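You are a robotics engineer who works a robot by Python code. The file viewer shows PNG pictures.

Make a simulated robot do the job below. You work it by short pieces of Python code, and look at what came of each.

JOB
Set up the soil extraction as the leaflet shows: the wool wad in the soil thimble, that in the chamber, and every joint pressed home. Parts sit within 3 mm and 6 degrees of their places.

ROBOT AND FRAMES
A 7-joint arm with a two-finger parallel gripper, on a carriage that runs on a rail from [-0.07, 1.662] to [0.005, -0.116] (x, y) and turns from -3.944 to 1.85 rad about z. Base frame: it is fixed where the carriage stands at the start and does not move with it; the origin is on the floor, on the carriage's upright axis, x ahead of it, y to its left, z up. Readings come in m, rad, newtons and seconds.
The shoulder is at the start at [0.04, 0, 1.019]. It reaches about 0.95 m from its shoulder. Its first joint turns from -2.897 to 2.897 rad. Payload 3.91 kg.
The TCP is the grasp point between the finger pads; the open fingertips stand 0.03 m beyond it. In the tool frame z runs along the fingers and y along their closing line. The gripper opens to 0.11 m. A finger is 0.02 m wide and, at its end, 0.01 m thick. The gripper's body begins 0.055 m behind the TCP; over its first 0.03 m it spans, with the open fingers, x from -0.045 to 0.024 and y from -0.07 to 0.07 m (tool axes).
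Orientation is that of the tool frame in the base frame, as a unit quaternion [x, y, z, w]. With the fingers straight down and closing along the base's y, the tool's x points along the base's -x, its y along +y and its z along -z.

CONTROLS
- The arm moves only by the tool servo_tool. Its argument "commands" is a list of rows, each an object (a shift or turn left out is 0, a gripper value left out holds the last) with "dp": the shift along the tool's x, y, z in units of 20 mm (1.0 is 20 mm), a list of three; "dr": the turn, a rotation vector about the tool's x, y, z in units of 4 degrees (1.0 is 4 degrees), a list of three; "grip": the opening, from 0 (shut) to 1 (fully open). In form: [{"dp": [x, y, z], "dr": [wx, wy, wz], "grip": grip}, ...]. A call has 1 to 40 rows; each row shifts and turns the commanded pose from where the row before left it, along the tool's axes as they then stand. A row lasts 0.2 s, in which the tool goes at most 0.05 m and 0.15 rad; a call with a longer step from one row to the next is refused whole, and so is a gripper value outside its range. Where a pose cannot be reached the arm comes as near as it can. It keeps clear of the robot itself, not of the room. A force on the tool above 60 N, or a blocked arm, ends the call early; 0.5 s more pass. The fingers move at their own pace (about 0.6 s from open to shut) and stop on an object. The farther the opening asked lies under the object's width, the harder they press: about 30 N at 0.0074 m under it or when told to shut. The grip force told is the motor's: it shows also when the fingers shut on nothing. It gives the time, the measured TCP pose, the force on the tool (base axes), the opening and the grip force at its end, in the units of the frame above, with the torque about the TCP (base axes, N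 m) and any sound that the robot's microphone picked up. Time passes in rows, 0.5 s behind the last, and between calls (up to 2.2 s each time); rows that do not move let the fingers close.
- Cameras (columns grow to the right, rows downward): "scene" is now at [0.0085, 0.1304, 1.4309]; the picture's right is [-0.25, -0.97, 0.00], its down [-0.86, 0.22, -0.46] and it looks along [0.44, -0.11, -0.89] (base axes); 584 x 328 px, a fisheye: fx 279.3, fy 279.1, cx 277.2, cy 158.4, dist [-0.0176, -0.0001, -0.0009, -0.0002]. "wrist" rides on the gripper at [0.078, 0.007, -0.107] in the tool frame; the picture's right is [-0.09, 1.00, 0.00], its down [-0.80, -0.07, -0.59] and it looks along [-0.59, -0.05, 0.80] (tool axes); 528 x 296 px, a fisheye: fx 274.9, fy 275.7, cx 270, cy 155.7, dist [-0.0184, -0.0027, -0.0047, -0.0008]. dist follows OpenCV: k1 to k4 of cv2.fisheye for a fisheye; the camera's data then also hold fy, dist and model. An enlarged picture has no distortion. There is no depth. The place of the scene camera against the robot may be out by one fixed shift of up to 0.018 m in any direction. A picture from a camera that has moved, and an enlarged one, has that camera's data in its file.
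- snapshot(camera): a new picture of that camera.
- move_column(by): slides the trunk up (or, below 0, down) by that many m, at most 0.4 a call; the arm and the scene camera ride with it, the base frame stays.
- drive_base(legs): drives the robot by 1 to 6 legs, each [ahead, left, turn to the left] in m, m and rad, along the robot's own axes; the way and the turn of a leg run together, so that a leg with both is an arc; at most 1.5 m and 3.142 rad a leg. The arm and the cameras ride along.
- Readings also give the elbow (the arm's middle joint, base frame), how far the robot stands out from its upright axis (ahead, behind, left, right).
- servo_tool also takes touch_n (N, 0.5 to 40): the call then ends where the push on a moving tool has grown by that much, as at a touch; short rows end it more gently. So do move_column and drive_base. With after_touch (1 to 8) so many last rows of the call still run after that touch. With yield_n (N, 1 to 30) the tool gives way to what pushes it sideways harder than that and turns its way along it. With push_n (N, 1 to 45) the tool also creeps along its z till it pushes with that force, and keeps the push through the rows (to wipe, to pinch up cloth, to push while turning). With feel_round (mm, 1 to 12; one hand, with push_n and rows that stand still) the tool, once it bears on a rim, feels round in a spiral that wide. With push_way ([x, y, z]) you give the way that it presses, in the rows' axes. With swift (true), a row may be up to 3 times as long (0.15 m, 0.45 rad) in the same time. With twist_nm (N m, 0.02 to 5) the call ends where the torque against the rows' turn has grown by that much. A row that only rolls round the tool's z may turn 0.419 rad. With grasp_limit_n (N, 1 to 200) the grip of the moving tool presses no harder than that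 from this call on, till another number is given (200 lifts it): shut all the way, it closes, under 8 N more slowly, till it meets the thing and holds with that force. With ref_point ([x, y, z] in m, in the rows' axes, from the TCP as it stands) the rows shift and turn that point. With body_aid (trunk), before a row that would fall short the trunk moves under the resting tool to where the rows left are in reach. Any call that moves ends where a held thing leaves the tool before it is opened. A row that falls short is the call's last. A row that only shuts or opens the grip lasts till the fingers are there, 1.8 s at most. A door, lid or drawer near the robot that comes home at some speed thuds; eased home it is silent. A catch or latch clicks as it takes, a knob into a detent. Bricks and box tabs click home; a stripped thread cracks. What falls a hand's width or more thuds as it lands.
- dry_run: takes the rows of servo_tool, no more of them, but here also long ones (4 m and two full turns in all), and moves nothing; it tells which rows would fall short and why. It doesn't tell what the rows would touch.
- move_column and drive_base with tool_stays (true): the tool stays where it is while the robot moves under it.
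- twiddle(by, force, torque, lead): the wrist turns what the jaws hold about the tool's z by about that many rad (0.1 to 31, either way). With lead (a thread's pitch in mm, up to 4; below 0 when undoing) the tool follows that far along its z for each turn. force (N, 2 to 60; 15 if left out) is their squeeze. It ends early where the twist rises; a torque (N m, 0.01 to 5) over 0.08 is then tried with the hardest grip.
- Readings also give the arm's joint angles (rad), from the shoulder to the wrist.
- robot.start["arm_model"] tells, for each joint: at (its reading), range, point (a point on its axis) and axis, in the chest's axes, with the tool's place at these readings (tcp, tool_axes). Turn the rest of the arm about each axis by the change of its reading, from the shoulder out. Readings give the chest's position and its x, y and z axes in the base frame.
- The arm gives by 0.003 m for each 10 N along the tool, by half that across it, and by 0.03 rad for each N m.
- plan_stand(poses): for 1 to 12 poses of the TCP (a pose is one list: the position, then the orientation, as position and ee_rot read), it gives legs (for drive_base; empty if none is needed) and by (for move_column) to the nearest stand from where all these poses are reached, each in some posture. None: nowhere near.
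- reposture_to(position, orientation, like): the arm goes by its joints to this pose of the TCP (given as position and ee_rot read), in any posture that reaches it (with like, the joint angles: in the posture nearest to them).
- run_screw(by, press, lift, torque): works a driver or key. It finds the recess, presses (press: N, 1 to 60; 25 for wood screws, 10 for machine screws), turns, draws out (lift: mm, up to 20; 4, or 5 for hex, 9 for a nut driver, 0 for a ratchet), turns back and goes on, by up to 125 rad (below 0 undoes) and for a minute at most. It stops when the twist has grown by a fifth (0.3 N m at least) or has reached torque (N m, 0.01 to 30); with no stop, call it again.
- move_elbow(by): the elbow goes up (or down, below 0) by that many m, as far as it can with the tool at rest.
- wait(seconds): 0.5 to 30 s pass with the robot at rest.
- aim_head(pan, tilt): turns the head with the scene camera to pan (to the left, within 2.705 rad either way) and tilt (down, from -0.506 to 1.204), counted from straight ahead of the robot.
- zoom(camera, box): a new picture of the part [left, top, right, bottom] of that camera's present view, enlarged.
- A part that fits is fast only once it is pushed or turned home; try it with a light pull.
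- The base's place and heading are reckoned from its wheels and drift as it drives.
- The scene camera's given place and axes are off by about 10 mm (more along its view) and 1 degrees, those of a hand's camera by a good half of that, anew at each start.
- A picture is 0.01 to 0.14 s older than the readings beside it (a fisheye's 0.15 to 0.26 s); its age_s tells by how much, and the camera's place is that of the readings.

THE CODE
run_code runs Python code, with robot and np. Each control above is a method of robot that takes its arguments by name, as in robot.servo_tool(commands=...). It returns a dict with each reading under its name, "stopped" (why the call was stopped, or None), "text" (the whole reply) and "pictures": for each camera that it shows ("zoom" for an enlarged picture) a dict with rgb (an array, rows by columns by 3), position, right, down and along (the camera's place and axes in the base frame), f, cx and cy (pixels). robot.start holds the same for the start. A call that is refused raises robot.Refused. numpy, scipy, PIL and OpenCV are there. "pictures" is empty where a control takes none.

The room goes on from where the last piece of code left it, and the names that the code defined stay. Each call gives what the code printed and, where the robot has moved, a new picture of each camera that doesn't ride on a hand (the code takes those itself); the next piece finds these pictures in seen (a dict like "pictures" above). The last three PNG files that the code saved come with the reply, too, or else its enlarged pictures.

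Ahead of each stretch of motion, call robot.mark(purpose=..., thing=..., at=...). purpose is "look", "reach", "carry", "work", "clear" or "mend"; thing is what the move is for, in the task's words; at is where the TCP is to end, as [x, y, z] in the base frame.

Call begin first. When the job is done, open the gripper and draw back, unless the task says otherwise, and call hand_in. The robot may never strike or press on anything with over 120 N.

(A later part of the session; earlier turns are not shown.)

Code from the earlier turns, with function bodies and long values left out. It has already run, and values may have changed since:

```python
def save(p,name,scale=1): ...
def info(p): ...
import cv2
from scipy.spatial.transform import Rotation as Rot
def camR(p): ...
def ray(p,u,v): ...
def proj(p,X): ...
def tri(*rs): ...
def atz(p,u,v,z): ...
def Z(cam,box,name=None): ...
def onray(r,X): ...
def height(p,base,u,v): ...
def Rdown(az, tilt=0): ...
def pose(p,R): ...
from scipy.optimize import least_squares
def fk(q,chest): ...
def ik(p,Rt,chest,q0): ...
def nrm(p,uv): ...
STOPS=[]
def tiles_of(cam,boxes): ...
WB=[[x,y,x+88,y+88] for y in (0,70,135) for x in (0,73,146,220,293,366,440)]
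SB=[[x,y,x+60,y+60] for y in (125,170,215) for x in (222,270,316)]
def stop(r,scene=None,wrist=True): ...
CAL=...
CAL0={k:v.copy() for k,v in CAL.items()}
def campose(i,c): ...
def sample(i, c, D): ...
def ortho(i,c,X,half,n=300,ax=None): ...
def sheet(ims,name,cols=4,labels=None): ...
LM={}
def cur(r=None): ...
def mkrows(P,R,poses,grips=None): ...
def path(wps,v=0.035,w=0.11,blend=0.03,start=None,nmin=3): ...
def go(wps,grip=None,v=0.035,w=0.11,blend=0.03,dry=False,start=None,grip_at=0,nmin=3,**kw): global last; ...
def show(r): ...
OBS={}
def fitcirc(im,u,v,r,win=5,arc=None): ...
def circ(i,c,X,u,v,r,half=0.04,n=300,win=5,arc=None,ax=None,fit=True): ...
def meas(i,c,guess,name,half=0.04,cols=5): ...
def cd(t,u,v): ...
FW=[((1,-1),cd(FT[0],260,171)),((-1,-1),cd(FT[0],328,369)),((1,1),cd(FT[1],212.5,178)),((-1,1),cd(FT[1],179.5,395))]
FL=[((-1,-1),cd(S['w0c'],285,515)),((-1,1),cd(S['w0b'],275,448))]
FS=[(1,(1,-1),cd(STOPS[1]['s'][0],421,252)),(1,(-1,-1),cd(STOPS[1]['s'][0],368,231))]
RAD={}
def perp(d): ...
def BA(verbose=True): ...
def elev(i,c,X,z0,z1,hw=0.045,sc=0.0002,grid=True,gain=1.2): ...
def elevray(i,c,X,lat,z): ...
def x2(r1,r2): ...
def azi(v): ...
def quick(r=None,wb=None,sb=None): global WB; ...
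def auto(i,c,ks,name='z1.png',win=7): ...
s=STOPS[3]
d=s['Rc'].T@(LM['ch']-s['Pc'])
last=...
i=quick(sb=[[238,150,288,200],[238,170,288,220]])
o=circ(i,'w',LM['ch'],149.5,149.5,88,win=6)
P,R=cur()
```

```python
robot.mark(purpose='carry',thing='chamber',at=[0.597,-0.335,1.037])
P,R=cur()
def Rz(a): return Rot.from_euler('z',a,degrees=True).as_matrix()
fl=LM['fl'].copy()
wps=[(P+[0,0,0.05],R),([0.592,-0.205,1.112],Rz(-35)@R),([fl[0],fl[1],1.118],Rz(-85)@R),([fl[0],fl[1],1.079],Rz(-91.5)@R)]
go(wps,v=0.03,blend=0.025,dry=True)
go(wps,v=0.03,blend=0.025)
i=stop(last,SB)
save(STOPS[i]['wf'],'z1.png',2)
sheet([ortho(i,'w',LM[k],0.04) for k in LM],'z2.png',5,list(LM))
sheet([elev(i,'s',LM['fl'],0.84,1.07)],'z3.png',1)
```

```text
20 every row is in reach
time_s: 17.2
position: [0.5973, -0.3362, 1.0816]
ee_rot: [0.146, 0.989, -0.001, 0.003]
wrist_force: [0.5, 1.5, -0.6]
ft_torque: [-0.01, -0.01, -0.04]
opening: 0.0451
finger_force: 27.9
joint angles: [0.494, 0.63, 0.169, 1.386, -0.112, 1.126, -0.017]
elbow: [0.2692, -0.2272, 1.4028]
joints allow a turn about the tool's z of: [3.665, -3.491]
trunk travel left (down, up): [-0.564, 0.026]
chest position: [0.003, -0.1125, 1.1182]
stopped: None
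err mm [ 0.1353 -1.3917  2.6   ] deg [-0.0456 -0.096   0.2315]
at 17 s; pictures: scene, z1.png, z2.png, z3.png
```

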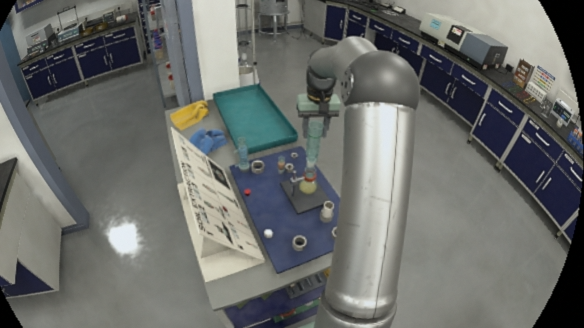

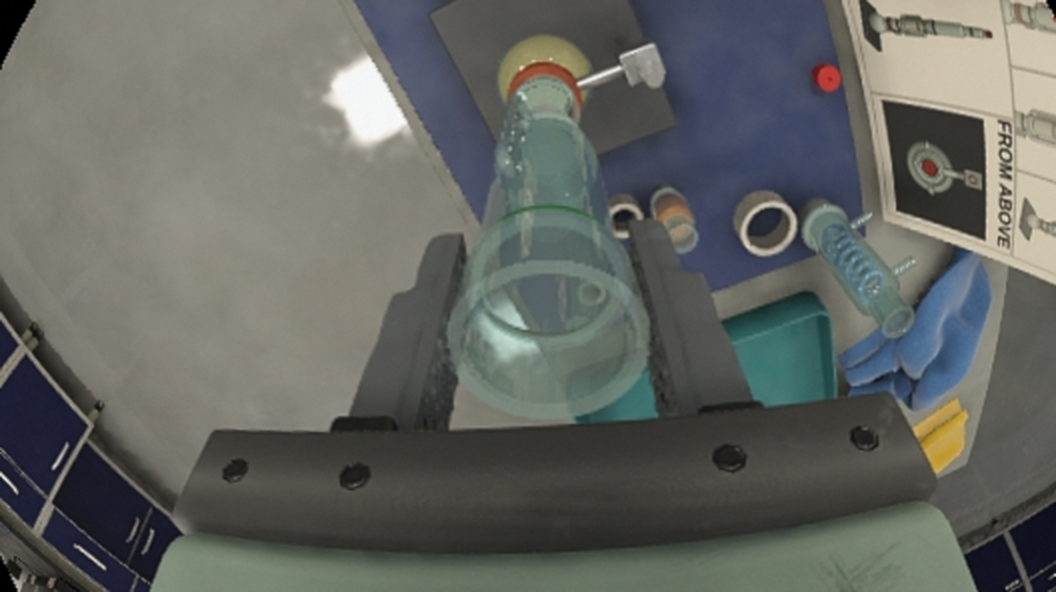

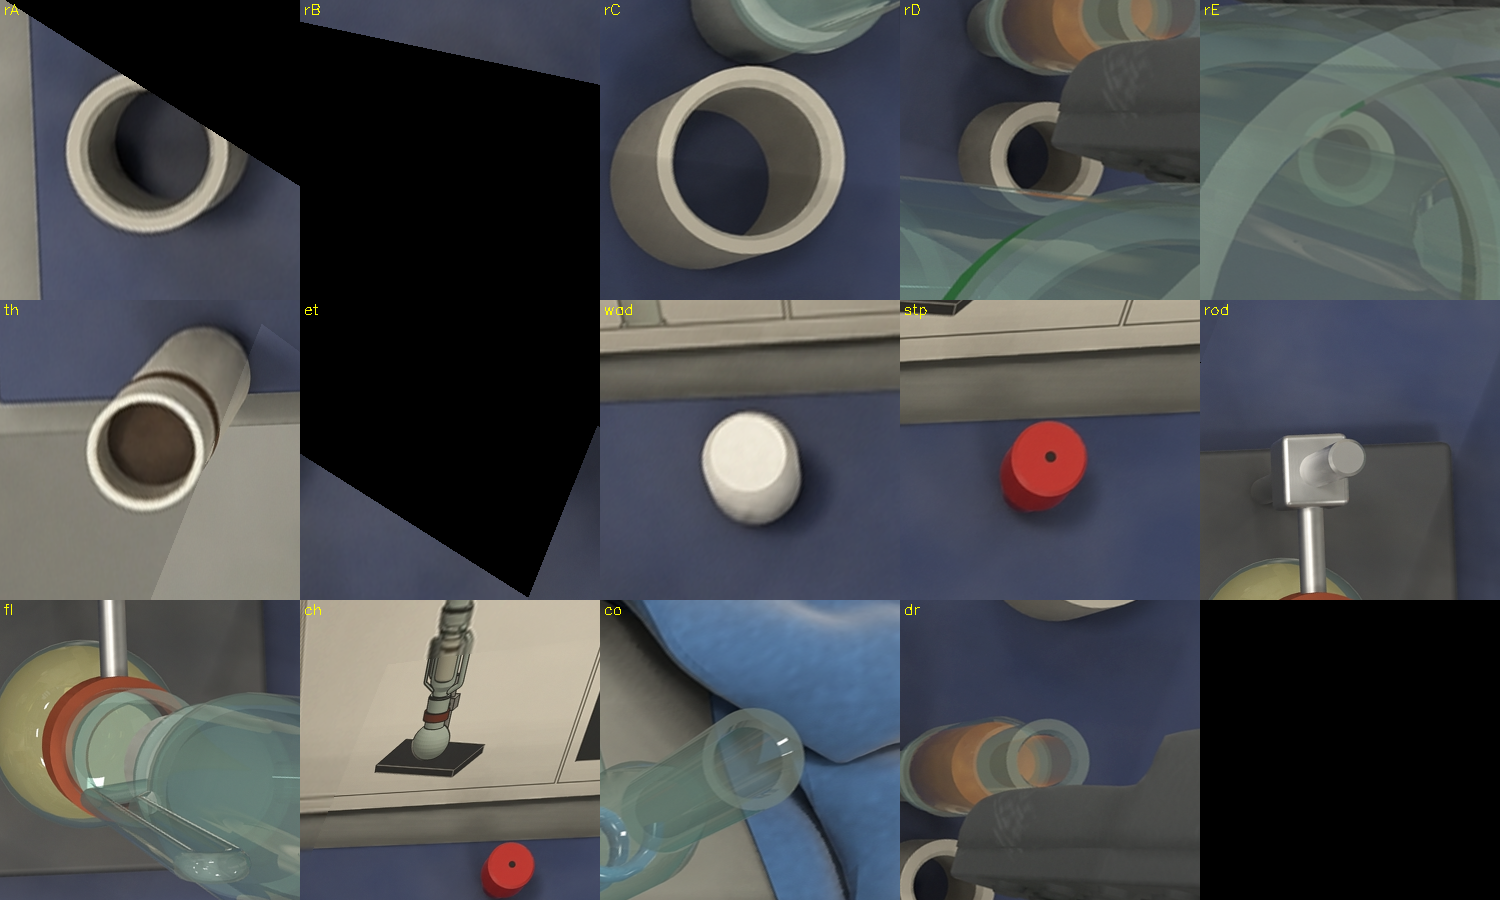

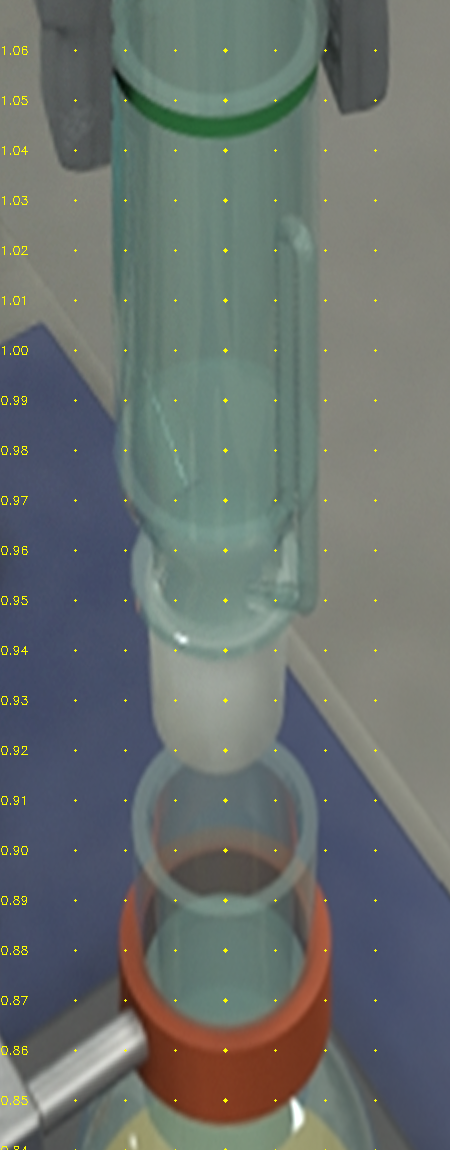

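```python
def campose(i,c):
    s=STOPS[i]
    if c=='w':
        P,R=s.get('Pc',s['P']),s.get('Rc',s['R']); return P+R@CAL['wt'],R@CAL['wR']
    return CAL['st']+np.array([0,0,s.get('dz',0)]),Rot.from_rotvec(s.get('sr',CAL.get('sr',np.zeros(3)))).as_matrix()@CAL['sR']
def BA(verbose=False,only=None):
    ks=sorted({k for _,_,k in OBS}); ids=sorted({i for i,_,_ in OBS}|{i for i,_,_ in FS}); ns=len(ids); ix={i:j for j,i in enumerate(ids)}
    for k in ks: RAD.setdefault(k,[o['r'] for (a,b,kk),o in OBS.items() if kk==k][0])
    L0=np.array([np.r_[LM[k],RAD[k]] for k in ks]); keys=list(OBS)
    PP=np.array([perp(OBS[k]['d']) for k in keys]);AN=np.array([OBS[k]['ang'] for k in keys])
    oi=np.array([ix[k[0]] for k in keys]);ow=np.array([k[1]=='w' for k in keys]);ol=np.array([ks.index(k[2]) for k in keys])
    P0s=np.array([STOPS[i]['P'] for i in ids]);R0s=np.array([STOPS[i]['R'] for i in ids]);DZ=np.array([[0,0,STOPS[i].get('dz',0)] for i in ids])
    n0=15+9*ns
    def un(x):
        wt=CAL0['wt']+x[0:3];wR=Rot.from_rotvec(x[3:6]).as_matrix()@CAL0['wR'];s_t=CAL0['st']+x[6:9];sR=Rot.from_rotvec(x[9:12]).as_matrix()@CAL0['sR']
        pc=x[15:n0].reshape(ns,9)
        return wt,wR,s_t,sR,x[12:15],pc,P0s+pc[:,:3],Rot.from_rotvec(pc[:,3:6]).as_matrix()@R0s,Rot.from_rotvec(pc[:,6:]).as_matrix()@sR,L0+x[n0:].reshape(-1,4)
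    def f(x,rep=False):
        wt,wR,s_t,sR,fg,pc,Ps,Rs,SR,L=un(x)
        res=[x[0:3]/0.005,x[3:6]/0.01,x[6:9]/0.015,x[9:12]/0.017,fg/[0.0005,0.0003,0.001],(pc[:,:3]/0.001).ravel(),(pc[:,3:6]/0.0035).ravel(),(pc[:,6:]/0.002).ravel(),(x[n0:]/0.1)]
        co=np.where(ow[:,None],(Ps+Rs@wt)[oi],(s_t+DZ)[oi]);cR=np.where(ow[:,None,None],(Rs@wR)[oi],SR[oi])
        d=np.einsum('nji,nj->ni',cR,L[ol,:3]-co);D=np.linalg.norm(d,axis=1);e=np.einsum('nij,nj->ni',PP,d)/D[:,None];er=L[ol,3]/D-AN
        res+=[e.ravel()/0.0005,er/0.0003]
        if rep:
            for j,k in enumerate(keys):
                if verbose or np.abs(e[j]).max()>0.001: print(k,np.round(e[j]*D[j]*1000,2),round(er[j]*D[j]*1000,2))
        for (sx,sy),dd in FW: res.append(perp(dd)@wR.T@(np.array([sx*(0.01+fg[0]),sy*(0.055+fg[1]),0.03+fg[2]])-wt)/0.0003)
        for (sx,sy),dd in FL:
            n=np.cross(np.array([sx*(0.01+fg[0]),sy*(0.055+fg[1]),0])-wt,[0,0,1.]);n/=np.linalg.norm(n);res.append([n@wR@dd*0.13/0.0005])
        for i,(sx,sy),dd in FS:
            j=ix[i];res.append(perp(dd)@SR[j].T@(Ps[j]+Rs[j]@np.array([sx*(0.01+fg[0]),sy*(STOPS[i]['opening']/2+fg[1]),0.03+fg[2]])-s_t-DZ[j])/0.0006)
        return np.concatenate(res)
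    s=least_squares(f,np.zeros(n0+4*len(ks)),x_scale=0.001,loss='soft_l1',f_scale=2,max_nfev=30)
    f(s.x,True)
    wt,wR,s_t,sR,fg,pc,Ps,Rs,SR,L=un(s.x);sd=np.sqrt(np.diag(np.linalg.inv(s.jac.T@s.jac)))
    CAL.update(wt=wt,wR=wR,st=s_t,sR=sR)
    for j,i in enumerate(ids):
        STOPS[i]['Pc']=Ps[j];STOPS[i]['Rc']=Rs[j]
        if any(k[0]==i and k[1]=='s' for k in keys): STOPS[i]['sr']=pc[j,6:];CAL['sr']=pc[j,6:]
    print('cost',s.cost,'\ncal',np.round(s.x[:15]*1000,1),'\npose',ids[-6:],np.round(pc[-6:]*1000,1))
    for j,k in enumerate(ks):
        LM[k]=L[j,:3];RAD[k]=L[j,3]
        if only is None or k in only: print(k,L[j],np.round(sd[n0+4*j:][:3]*1000,1))
auto(5,'w',['rC','dr','stp','wad','rod','co','rE'],'z1.png')
STOPS[5]['sr']=np.array([-0.0012,-0.003,0])
auto(5,'s',['rB','rC','rD','rE','et','wad','stp','rod','fl','co','dr'],'z2.png')
BA()
```

```text
rC [ 0.2294 -2.6852  0.    ] 25.01 0.18 1.0
dr [-0.535  -2.7531  0.    ] 11.08 0.09 0.74
stp [ 0.1901 -1.8153  0.    ] 1.42 0.04 1.0
wad [-0.4217 -1.0099  0.    ] 10.1 0.18 0.81
rod [-1.0451 -1.8198  0.    ] 4.78 0.48 0.92
co [ 0.8979 -2.4475  0.    ] 13.63 0.23 0.98
rE [-0.9302 -2.3018  0.    ] 12.83 0.22 0.97
rB [0.483 0.132 0.   ] 20.31 0.21 0.99
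rC [0.3979 0.4557 0.    ] 24.86 0.44 1.0
rD [0.9971 0.1941 0.    ] 15.1 0.23 1.0
rE [1.1365 0.275  0.    ] 12.75 0.32 1.0
et [ 0.8684 -0.268   0.    ] 15.58 0.22 1.0
wad [0.8397 0.244  0.    ] 10.17 0.29 0.96
stp [0.9747 0.2675 0.    ] 1.31 0.25 1.0
rod [1.0796 0.2739 0.    ] 4.93 0.32 0.99
fl [ 0.9413 -0.1116  0.    ] 18.53 0.22 0.79
co [1.1139 0.3263 0.    ] 13.51 0.28 0.99
dr [0.7661 0.3209 0.    ] 10.99 0.24 0.98
cost 16.926186161488275 
cal [  1.6  -0.4   1.    3.5   5.8   1.6  10.5  -2.    4.  -18.6 -11.   -0.8
  -0.4   0.2  -0. ] 
pose [0, 1, 2, 3, 5] [[-0.2 -0.1 -0.1 -1.8  1.4  2.1  0.7  1.6  0.3]
 [-0.7 -0.4 -0.6  2.6 -2.6 -4.4 -0.4 -0.8 -0. ]
 [-0.9 -0.3  0.5 -0.6  0.7 -6.8 -0.   0.  -0. ]
 [ 0.8 -0.4  0.7 -1.6  2.5  1.8 -0.   0.  -0. ]
 [ 1.   1.3 -0.5  0.5  0.2  3.6 -0.5 -0.8 -0.3]]
ch [ 0.5912 -0.1702  0.9538  0.0236] [0.8 0.8 1.5]
co [ 0.7856 -0.1575  0.9423  0.0136] [1.4 1.1 1.7]
dr [ 0.7205 -0.2838  0.8674  0.011 ] [1.2 0.9 1.9]
et [ 0.4767 -0.351   0.8577  0.0156] [0.9 0.7 1.8]
fl [ 0.5965 -0.3355  0.9099  0.0185] [0.9 0.7 1.7]
rA [ 0.3962 -0.3546  0.8119  0.0216] [1.1 0.9 2. ]
rB [ 0.4108 -0.2235  0.8156  0.0203] [0.8 0.8 1.9]
rC [ 0.7715 -0.2073  0.811   0.0249] [1.5 1.1 2.1]
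rD [ 0.7261 -0.3198  0.8072  0.0151] [1.6 1.1 2.5]
rE [ 0.7884 -0.3672  0.797   0.0127] [2.1 1.3 2.8]
rod [ 0.5935 -0.2773  0.9245  0.0048] [0.9 0.7 1.7]
stp [ 0.6607 -0.1329  0.8102  0.0014] [1.1 1.1 1.9]
th [ 0.4278 -0.4344  0.8581  0.0156] [1.2 0.8 1.9]
wad [ 0.4785 -0.1461  0.8107  0.0101] [0.8 0.9 1.8]
at 17 s; pictures: z1.png, z2.png
```

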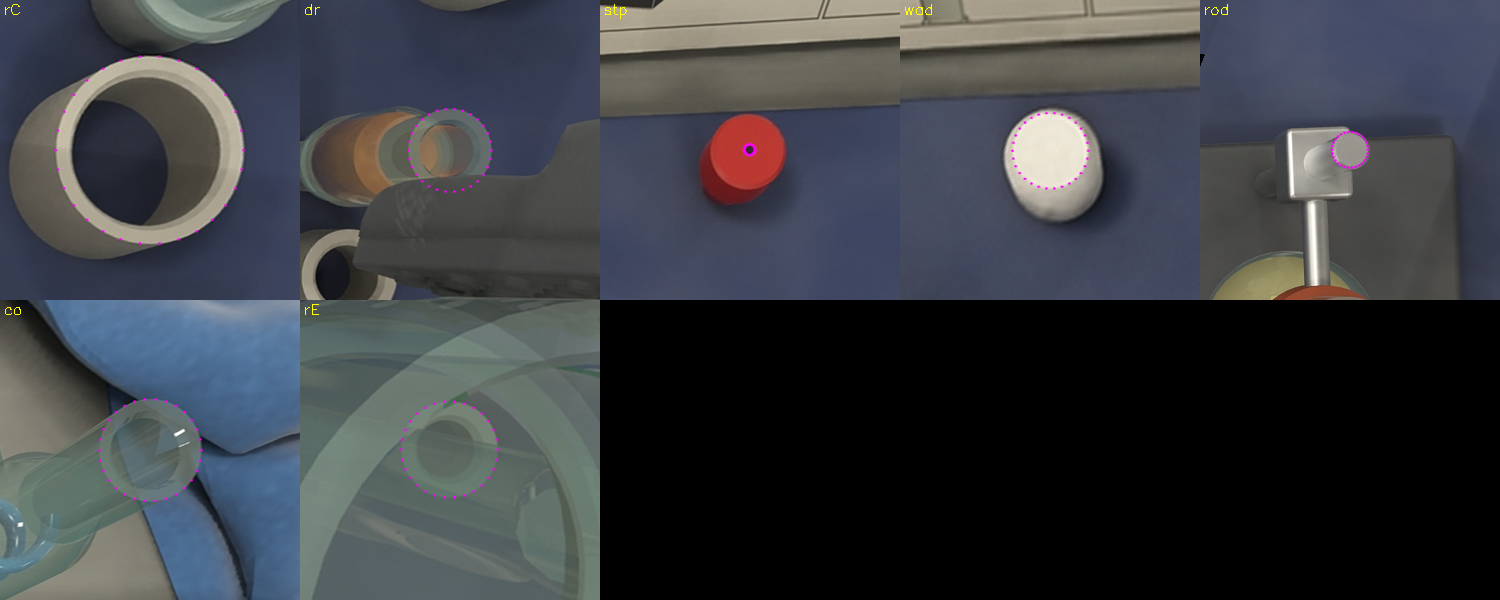

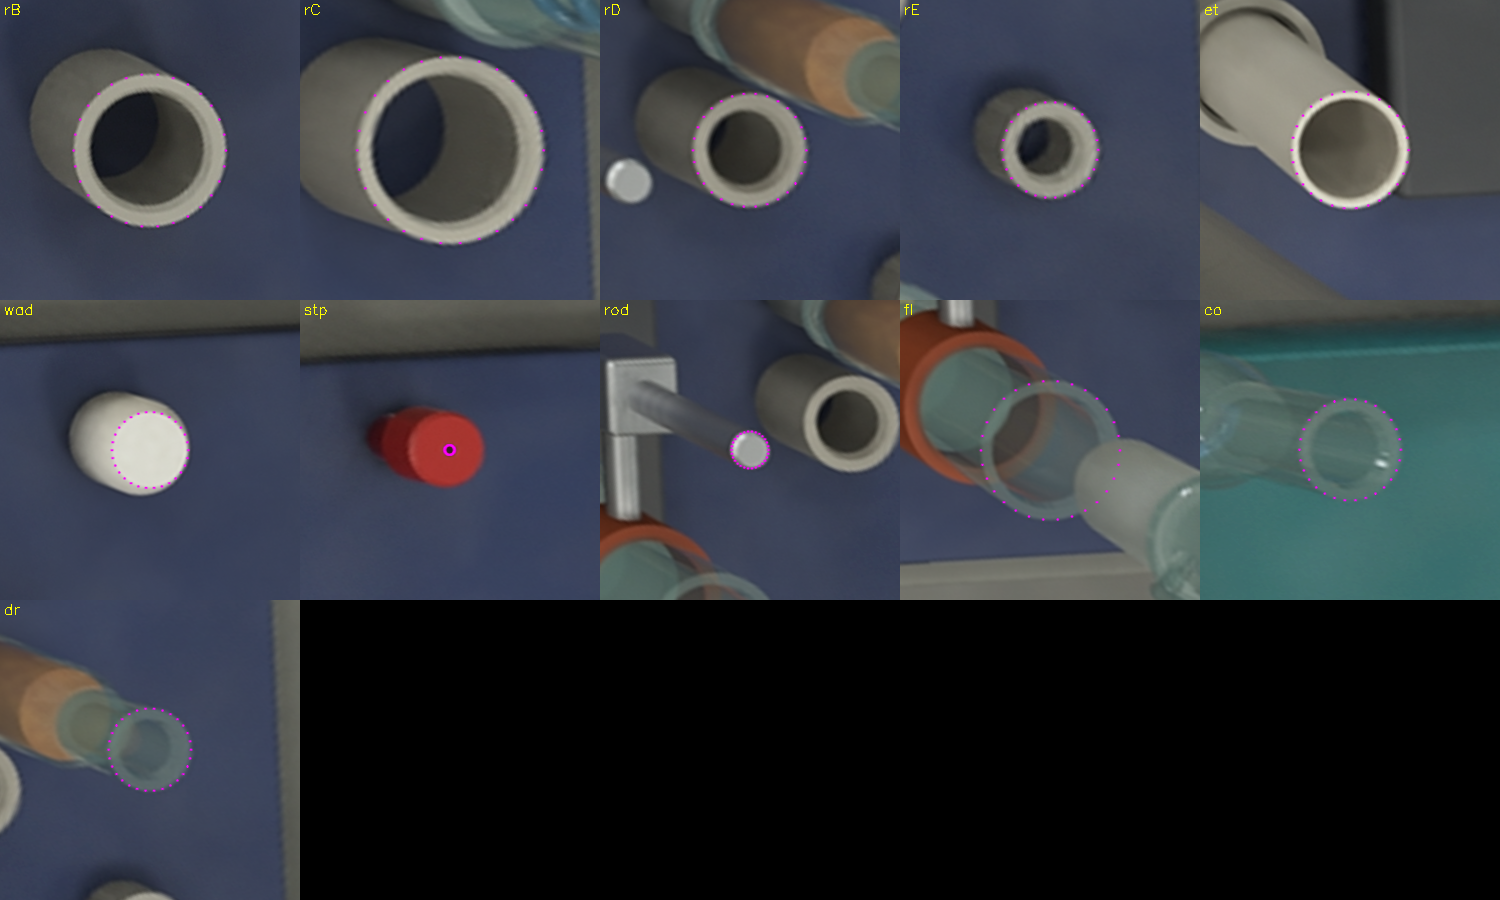

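```python
ZM=0.7885
def PR(i): s=STOPS[i]; return s.get('Pc',s['P']),s.get('Rc',s['R'])
def totool(i,X): P,R=PR(i); return R.T@(np.array(X)-P)
def fromtool(i,x): P,R=PR(i); return P+R@np.array(x)
def tax(i): R=PR(i)[1]; return (R[:,1],-R[:,0])
b3=totool(3,[*LM['ch'][:2],ZM]);print('bottom at 3',b3,'top',totool(3,LM['ch']))
ims=[]
for i in (3,4,5):
    im=np.ascontiguousarray(np.clip(ortho(i,'w',fromtool(i,[0,0,0.155]),0.025,500,tax(i))*1.3,0,255).astype(np.uint8))
    for t in np.radians(np.arange(0,360,10)): cv2.circle(im,(int(249.5+125*np.cos(t)),int(249.5+125*np.sin(t))),1,(255,0,255),-1)
    ims.append(im)
sheet(ims,'z1.png',3)
o=circ(5,'w',fromtool(5,[0,0,-0.0104]),149.5,149.5,88,win=5);print(o['X'],totool(5,o['X']),o['r'])
print('tool axis at bottom',fromtool(5,[0,0,0.155]),LM['fl'],PR(5)[1][:,2])
sheet([elev(5,'s',LM['fl'],0.88,1.07,0.03,0.00015)],'z2.png',1)
```

```text
bottom at 3 [0.0011 0.0017 0.1551] top [ 0.0008  0.0018 -0.0102]
[ 0.5988 -0.3351  1.0915] [-0.0006 -0.0001 -0.0104] 0.023548259637755708
tool axis at bottom [ 0.5991 -0.3352  0.9261] [ 0.5965 -0.3355  0.9099] [ 0.0054 -0.0023 -1.    ]
at 17 s; pictures: z1.png, z2.png
```

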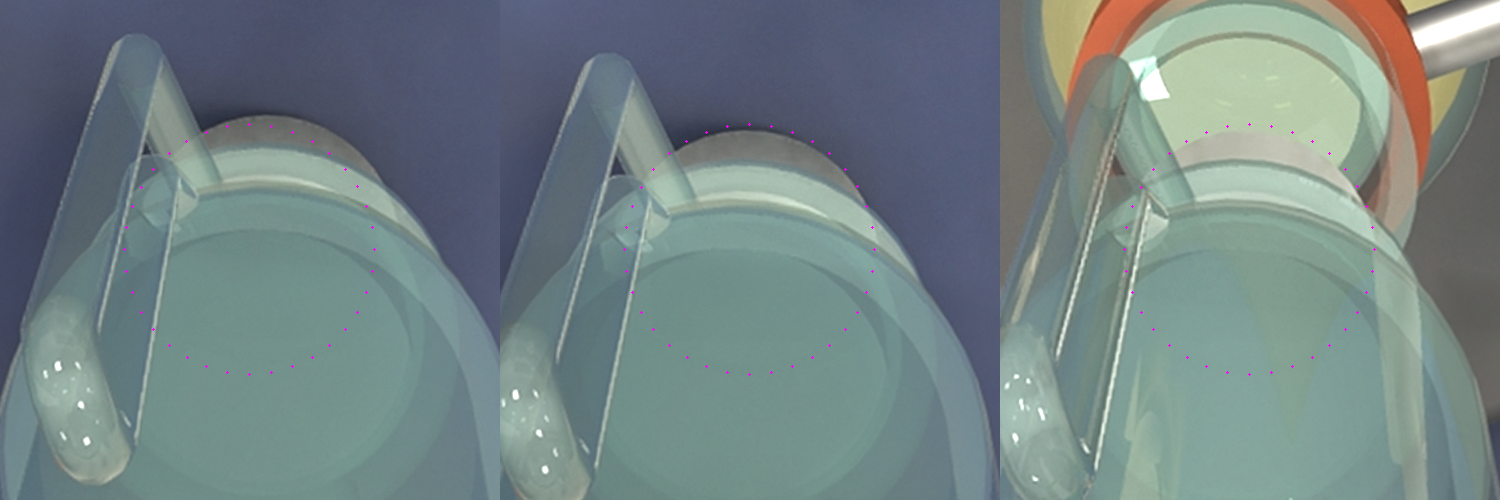

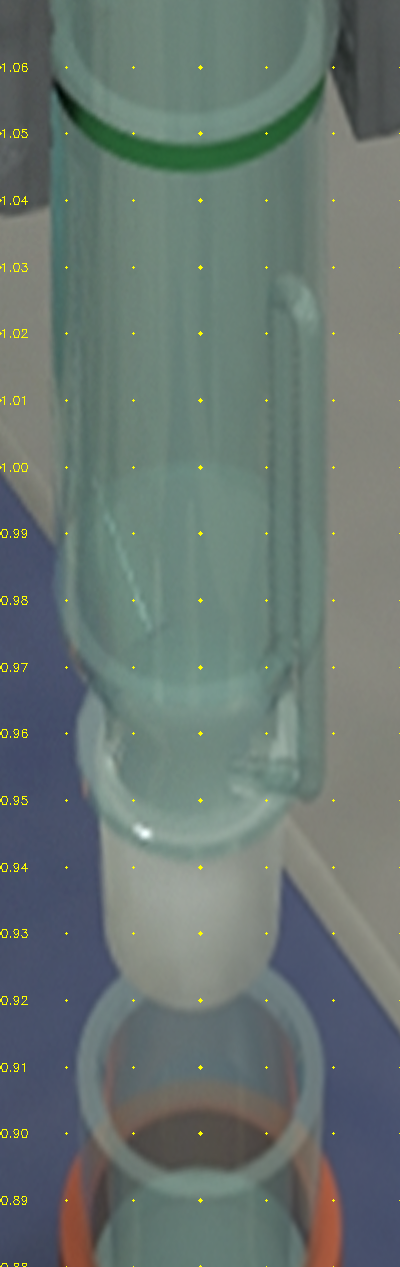

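```python
def steps(ds,grip=None,**kw):
    global last
    P,R=cur(); rows=[dict(dp=(R.T@np.array(d,float)/0.02).tolist()) for d in ds]
    if grip is not None: rows[0]['grip']=grip/0.11
    last=robot.servo_tool(commands=rows,**kw); show(last); print('moved',(cur()[0]-P)*1000); return last
steps([[-0.0016,0,-0.004],[-0.0011,0,-0.004]]+[[0,0,-0.005]]*6+[[0,0,-0.003]]*4,touch_n=6)
i=quick(sb=[[285,150,335,200],[290,115,340,165]])
save(STOPS[i]['wf'],'z1.png',2)
sheet([elev(i,'s',LM['fl'],0.85,1.04,0.03,0.00015)],'z2.png',1)
```

```text
time_s: 20.1
position: [0.5954, -0.3357, 1.0357]
ee_rot: [0.146, 0.989, -0.001, 0.004]
wrist_force: [-1.1, -3.1, -0.4]
ft_torque: [-0.01, -0.01, 0.03]
opening: 0.0451
finger_force: 28.1
joint angles: [0.49, 0.672, 0.159, 1.445, -0.117, 1.026, -0.014]
elbow: [0.2848, -0.2292, 1.3954]
joints allow a turn about the tool's z of: [3.665, -3.491]
trunk travel left (down, up): [-0.564, 0.026]
chest position: [0.0029, -0.1127, 1.1181]
heard: snap
stopped in row 12: the force on the tool changed by as much as was asked; the commanded pose now lies on the row's line, as far along as the tool got
stopped: stopped in row 12: the force on the tool changed by as much as was asked; the commanded pose now lies on the row's line, as far along as the tool got
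moved [ -1.9   0.5 -45.9]
at 20 s; pictures: scene, z1.png, z2.png
```

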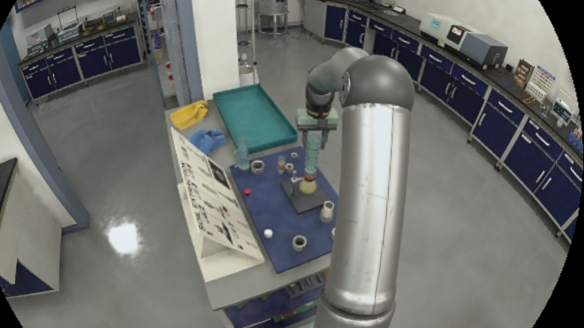

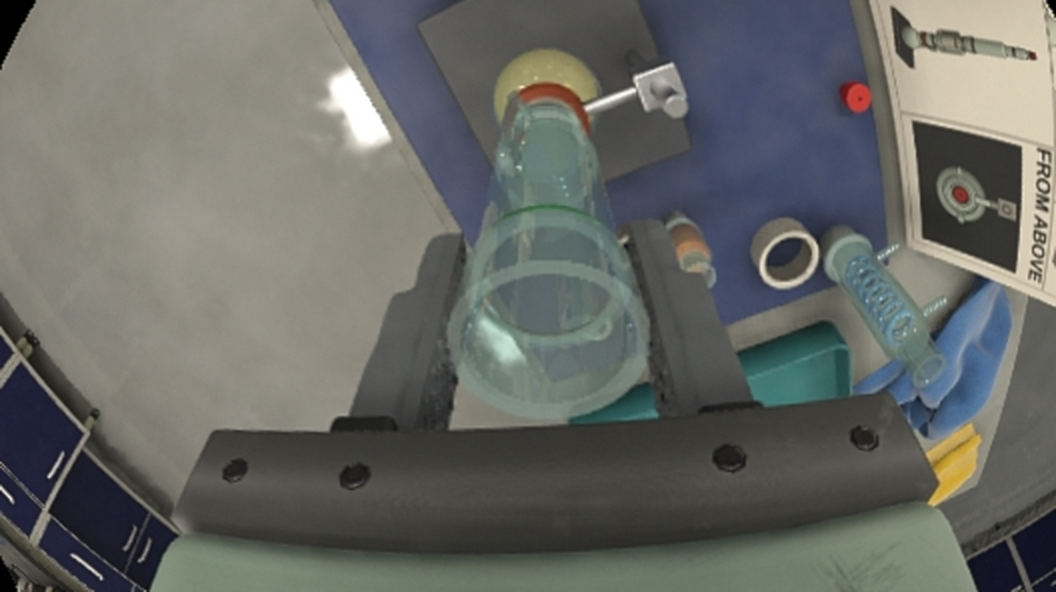

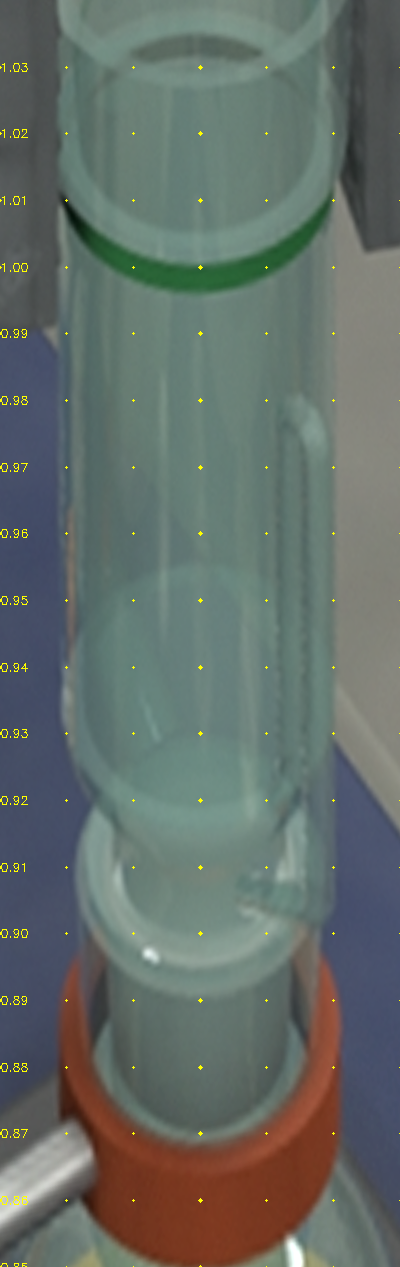

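```python
robot.mark(purpose='work',thing='chamber joint in the flask',at=list(map(float,cur()[0])))
steps([[0,0,-0.0015],[0,0,-0.0015],[0,0,0],[0,0,0]])
steps([[0,0,0.0022],[0,0,0.002],[0,0,0],[0,0,0]])
```

```text
time_s: 20.9
position: [0.5953, -0.3357, 1.0357]
ee_rot: [0.146, 0.989, -0.001, 0.005]
wrist_force: [0.9, -4.6, 3.3]
mean force: [0.23, -4.43, 3.91]
ft_torque: [0.03, 0.08, 0.08]
opening: 0.0451
finger_force: 28.0
joint angles: [0.49, 0.672, 0.159, 1.447, -0.117, 1.025, -0.014]
elbow: [0.282, -0.2317, 1.3929]
joints allow a turn about the tool's z of: [3.665, -3.491]
trunk travel left (down, up): [-0.564, 0.026]
chest position: [0.0028, -0.1128, 1.1182]
stopped: None
moved [-0.1  0.   0. ]
time_s: 21.8
position: [0.5953, -0.3355, 1.0358]
ee_rot: [0.146, 0.989, -0.001, 0.004]
wrist_force: [1.5, -4.6, -6.9]
mean force: [1.37, -4.24, -4.87]
ft_torque: [-0.06, 0.01, 0.05]
opening: 0.0451
finger_force: 27.9
joint angles: [0.49, 0.67, 0.159, 1.447, -0.117, 1.025, -0.014]
elbow: [0.2789, -0.2342, 1.3917]
joints allow a turn about the tool's z of: [3.665, -3.491]
trunk travel left (down, up): [-0.564, 0.026]
chest position: [0.0033, -0.113, 1.118]
stopped: None
moved [0.  0.2 0.1]
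at 22 s; pictures: scene
```

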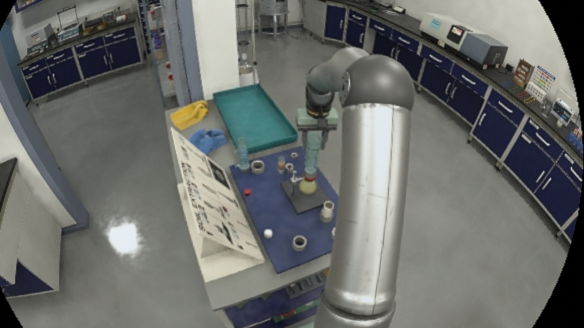

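```python
P,R=cur()
robot.mark(purpose='clear',thing='chamber',at=list(map(float,P+[0,0,0.06])))
last=robot.servo_tool(commands=[dict(grip=0.066/0.11)]); show(last)
i=quick(wb=[[230,130,318,218],[300,10,388,98],[350,85,438,173],[385,5,473,93],[420,140,508,228]],sb=[[285,150,335,200],[290,115,340,165]])
LM['chT']=np.array([*LM['fl'][:2],1.046]);RAD['chT']=RAD['ch']
auto(i,'w',['chT','rC','stp','rod','co'],'z2.png')
robot.mark(purpose='reach',thing='soil thimble',at=[0.428,-0.434,0.877])
P,R=cur();th=LM['th']
go([(P+[0,0,0.072],R),([0.47,-0.41,1.075],Rdown(-22)),([th[0],th[1],0.97],Rdown(-25)),([th[0],th[1],0.915],Rdown(-25))],blend=0.022)
i=stop(last,SB+[[290,115,340,165]])
save(STOPS[i]['wf'],'z1.png',2)
sheet([ortho(i,'w',LM[k],0.04) for k in LM],'z3.png',5,list(LM))
```

```text
time_s: 23.2
position: [0.5954, -0.336, 1.0358]
ee_rot: [0.145, 0.989, 0.0, 0.004]
wrist_force: [-0.4, -0.1, -0.7]
mean force: [0.02, -0.04, 0.07]
ft_torque: [-0.02, -0.01, 0.0]
opening: 0.066
finger_force: 0.2
joint angles: [0.492, 0.674, 0.161, 1.443, -0.115, 1.026, -0.017]
elbow: [0.2817, -0.232, 1.393]
joints allow a turn about the tool's z of: [3.665, -3.491]
trunk travel left (down, up): [-0.564, 0.026]
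chest position: [0.0029, -0.1125, 1.1182]
stopped: None
scene dz 0.0005999999999999339
chT [-0.7249 -1.0936  0.    ] 23.55 0.22 0.65
rC [ 0.4028 -1.7786  0.    ] 24.94 0.19 1.0
stp [ 0.2785 -1.6938  0.    ] 1.41 0.19 1.0
rod [-0.3901 -1.4182  0.    ] 4.86 0.29 0.99
co [-0.0354 -1.7     0.    ] 13.55 0.23 0.98
time_s: 26.5
position: [0.4258, -0.4339, 0.9187]
ee_rot: [0.215, 0.977, -0.001, 0.0]
wrist_force: [-0.3, -0.3, 0.7]
ft_torque: [0.02, -0.04, -0.01]
opening: 0.066
finger_force: 0.2
joint angles: [0.742, 0.658, 0.054, 1.874, -0.061, 0.611, -0.216]
elbow: [0.2398, -0.2899, 1.399]
joints allow a turn about the tool's z of: [4.189, -3.665]
trunk travel left (down, up): [-0.564, 0.026]
chest position: [0.003, -0.1125, 1.1182]
stopped: None
err mm [-2.0112  0.5121  3.7   ] deg [-0.1118  0.0248  0.1785]
at 27 s; pictures: scene, z2.png, z1.png, z3.png
```

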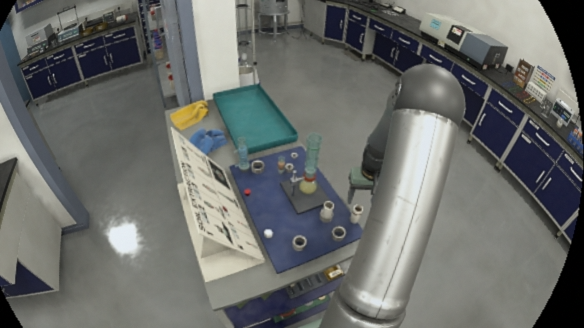

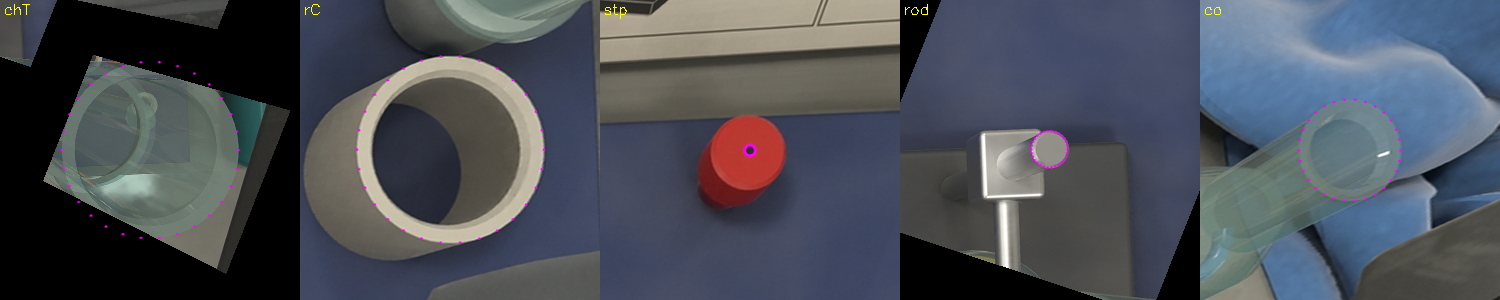

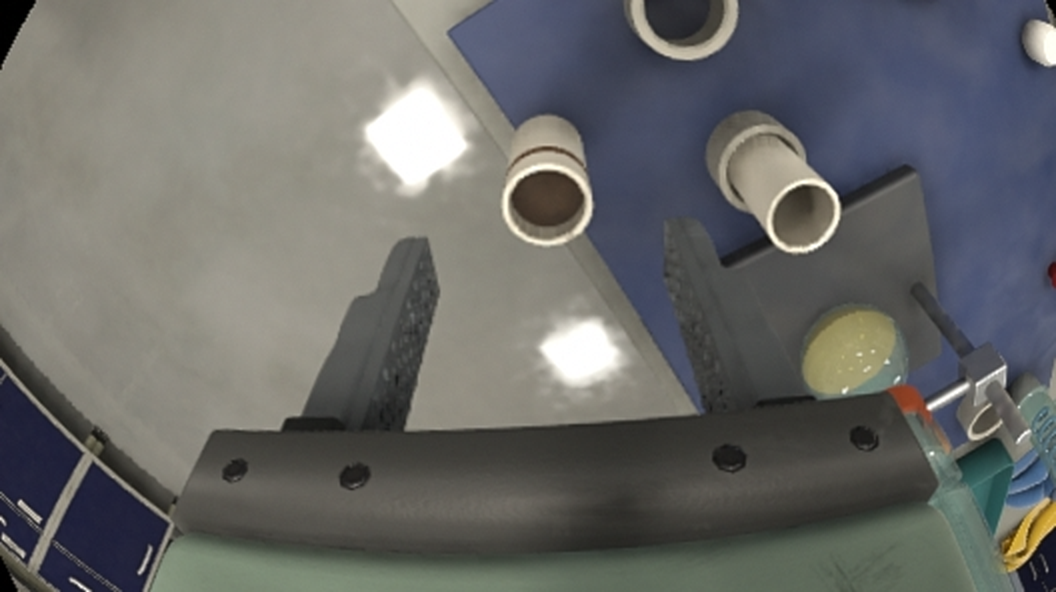

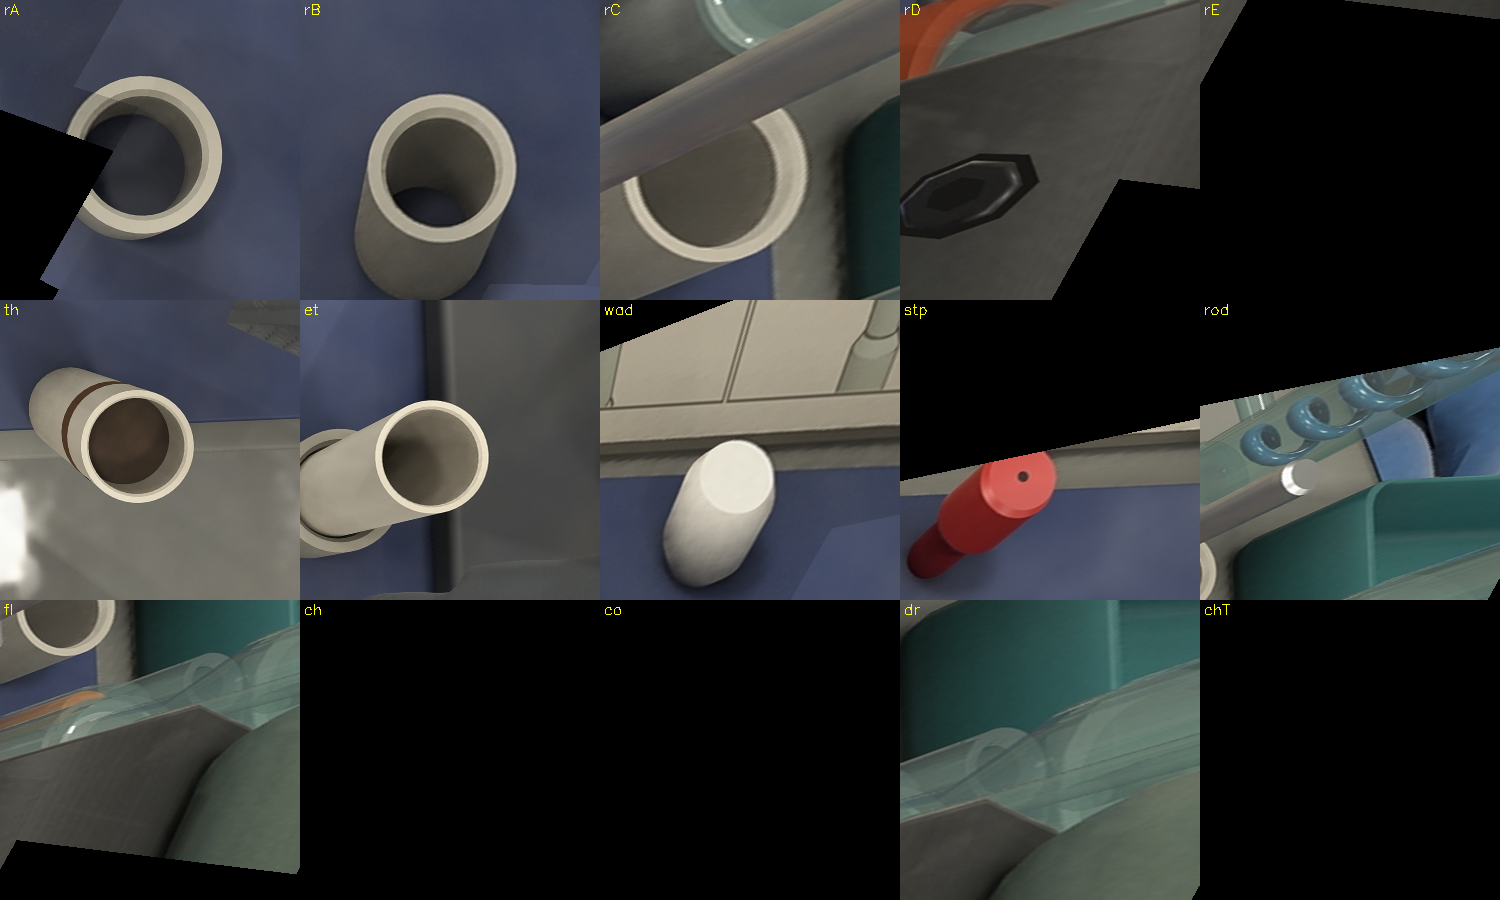

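```python
i=len(STOPS)-1; print(i)
j=quick(wb=[[230,65,318,153]])
for a in (i,j):
    o=circ(a,'w',LM['th'],137,146,56.5,win=3);print(o['X'],o['r'],o['e'],STOPS[a]['wf']['age_s'],STOPS[a]['wf']['position'])
STOPS.pop()
meas(i,'w',dict(rA=(143,155,79,(-130,150)),rB=(142,168,74),th=(137,146,57),et=(132,157,57),wad=(137,177,36),stp=(123,176,5)),'z1.png',cols=6)
auto(i,'w',['th'],'z3.png')
o=circ(i,'w',LM['et'],132,157,57,win=2.5);OBS[(i,'w','et')]=o
STOPS[7]['dz']=0
auto(i,'s',['rA','rB','rC','rD','rE','et','wad','stp','rod','co','dr','chT'],'z2.png')
BA()
```

```text
8
scene dz 0.0005999999999999339
[ 0.4245 -0.4335  0.8581] 0.015034299330680116 0.004856647122203128 0.256 [ 0.3592 -0.3966  1.0263]
[ 0.4244 -0.4335  0.8581] 0.015028323440283447 0.02427747151608628 0.256 [ 0.3592 -0.3966  1.0263]
8 w rA [ 0.3945 -0.3559  0.8119] 21.02 0.03 1.0
8 w rB [ 0.4086 -0.2283  0.8156] 19.75 0.2 1.0
8 w th [ 0.4245 -0.4335  0.8581] 15.03 0.01 0.99
8 w et [ 0.4719 -0.3528  0.8577] 15.11 0.03 0.98
8 w wad [ 0.4749 -0.1533  0.8107] 9.83 0.24 0.98
8 w stp [ 0.6535 -0.14    0.8102] 1.38 0.2 1.0
th [-3.3532  0.9422  0.    ] 15.05 0.03 1.0
rA [0.0951 0.0737 0.    ] 21.6 0.23 1.0
rB [-0.0772  0.0181  0.    ] 20.3 0.22 1.0
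rC [-0.0215 -0.0499  0.    ] 24.91 0.29 1.0
rD [0.0059 0.0218 0.    ] 15.13 0.33 1.0
rE [0.012 0.007 0.   ] 12.71 0.27 1.0
et [ 0.0137 -0.1055  0.    ] 15.58 0.21 0.99
wad [ 0.0087 -0.0135  0.    ] 10.16 0.29 0.93
stp [ 0.0777 -0.062   0.    ] 1.34 0.23 1.0
rod [-0.094   0.1769  0.    ] 4.93 0.46 0.98
co [-0.0663 -0.0304  0.    ] 13.53 0.41 1.0
dr [ 0.0394 -0.018   0.    ] 11.01 0.29 1.0
chT [ 0.6347 -0.2741  0.    ] 23.55 0.26 0.99
cost 25.60195943751787 
cal [  1.6  -0.2   0.8   3.7   6.9   2.5   8.3   0.3   4.  -19.2 -12.9  -3.2
  -0.3   0.3  -0. ] 
pose [1, 2, 3, 5, 7, 8] [[-1.4 -0.4 -0.9  3.1 -4.3 -5.8 -0.5 -0.9 -0. ]
 [-0.8 -0.3  0.  -0.  -0.3 -8.2 -0.   0.   0. ]
 [ 0.9 -0.4 -0.1 -0.9  1.5  0.6  0.  -0.   0. ]
 [ 0.7  0.9 -0.7  0.1 -1.3  2.6 -0.3 -0.5 -0.2]
 [ 0.3  0.8 -0.   0.6  1.2  0.9  0.   0.   0. ]
 [ 0.5 -0.2  3.9  2.6  0.9  1.8 -0.3 -0.5 -0.2]]
ch [ 0.5914 -0.17    0.9528  0.0236] [0.7 0.7 1.5]
chT [ 0.5962 -0.3358  1.0459  0.0236] [1.1 0.6 1.7]
co [ 0.7865 -0.1578  0.9415  0.0136] [1.3 1.  1.6]
dr [ 0.721  -0.2844  0.8664  0.0111] [1.1 0.7 1.7]
et [ 0.4762 -0.3513  0.8561  0.0156] [0.7 0.5 1.7]
fl [ 0.5964 -0.336   0.9088  0.0186] [0.8 0.5 1.6]
rA [ 0.3957 -0.3546  0.81    0.0216] [0.7 0.6 1.8]
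rB [ 0.4103 -0.2231  0.8139  0.0204] [0.7 0.7 1.7]
rC [ 0.7723 -0.2078  0.8098  0.025 ] [1.4 0.9 1.9]
rD [ 0.7265 -0.3205  0.806   0.0151] [1.4 0.9 2.2]
rE [ 0.7888 -0.3682  0.796   0.0127] [1.9 1.  2.5]
rod [ 0.5936 -0.2776  0.9232  0.0049] [0.7 0.5 1.6]
stp [ 0.6613 -0.1329  0.8089  0.0014] [1.  0.9 1.8]
th [ 0.427  -0.4347  0.8567  0.0156] [0.8 0.6 1.7]
wad [ 0.4785 -0.1457  0.809   0.0101] [0.7 0.8 1.7]
at 27 s; pictures: z1.png, z3.png, z2.png
```

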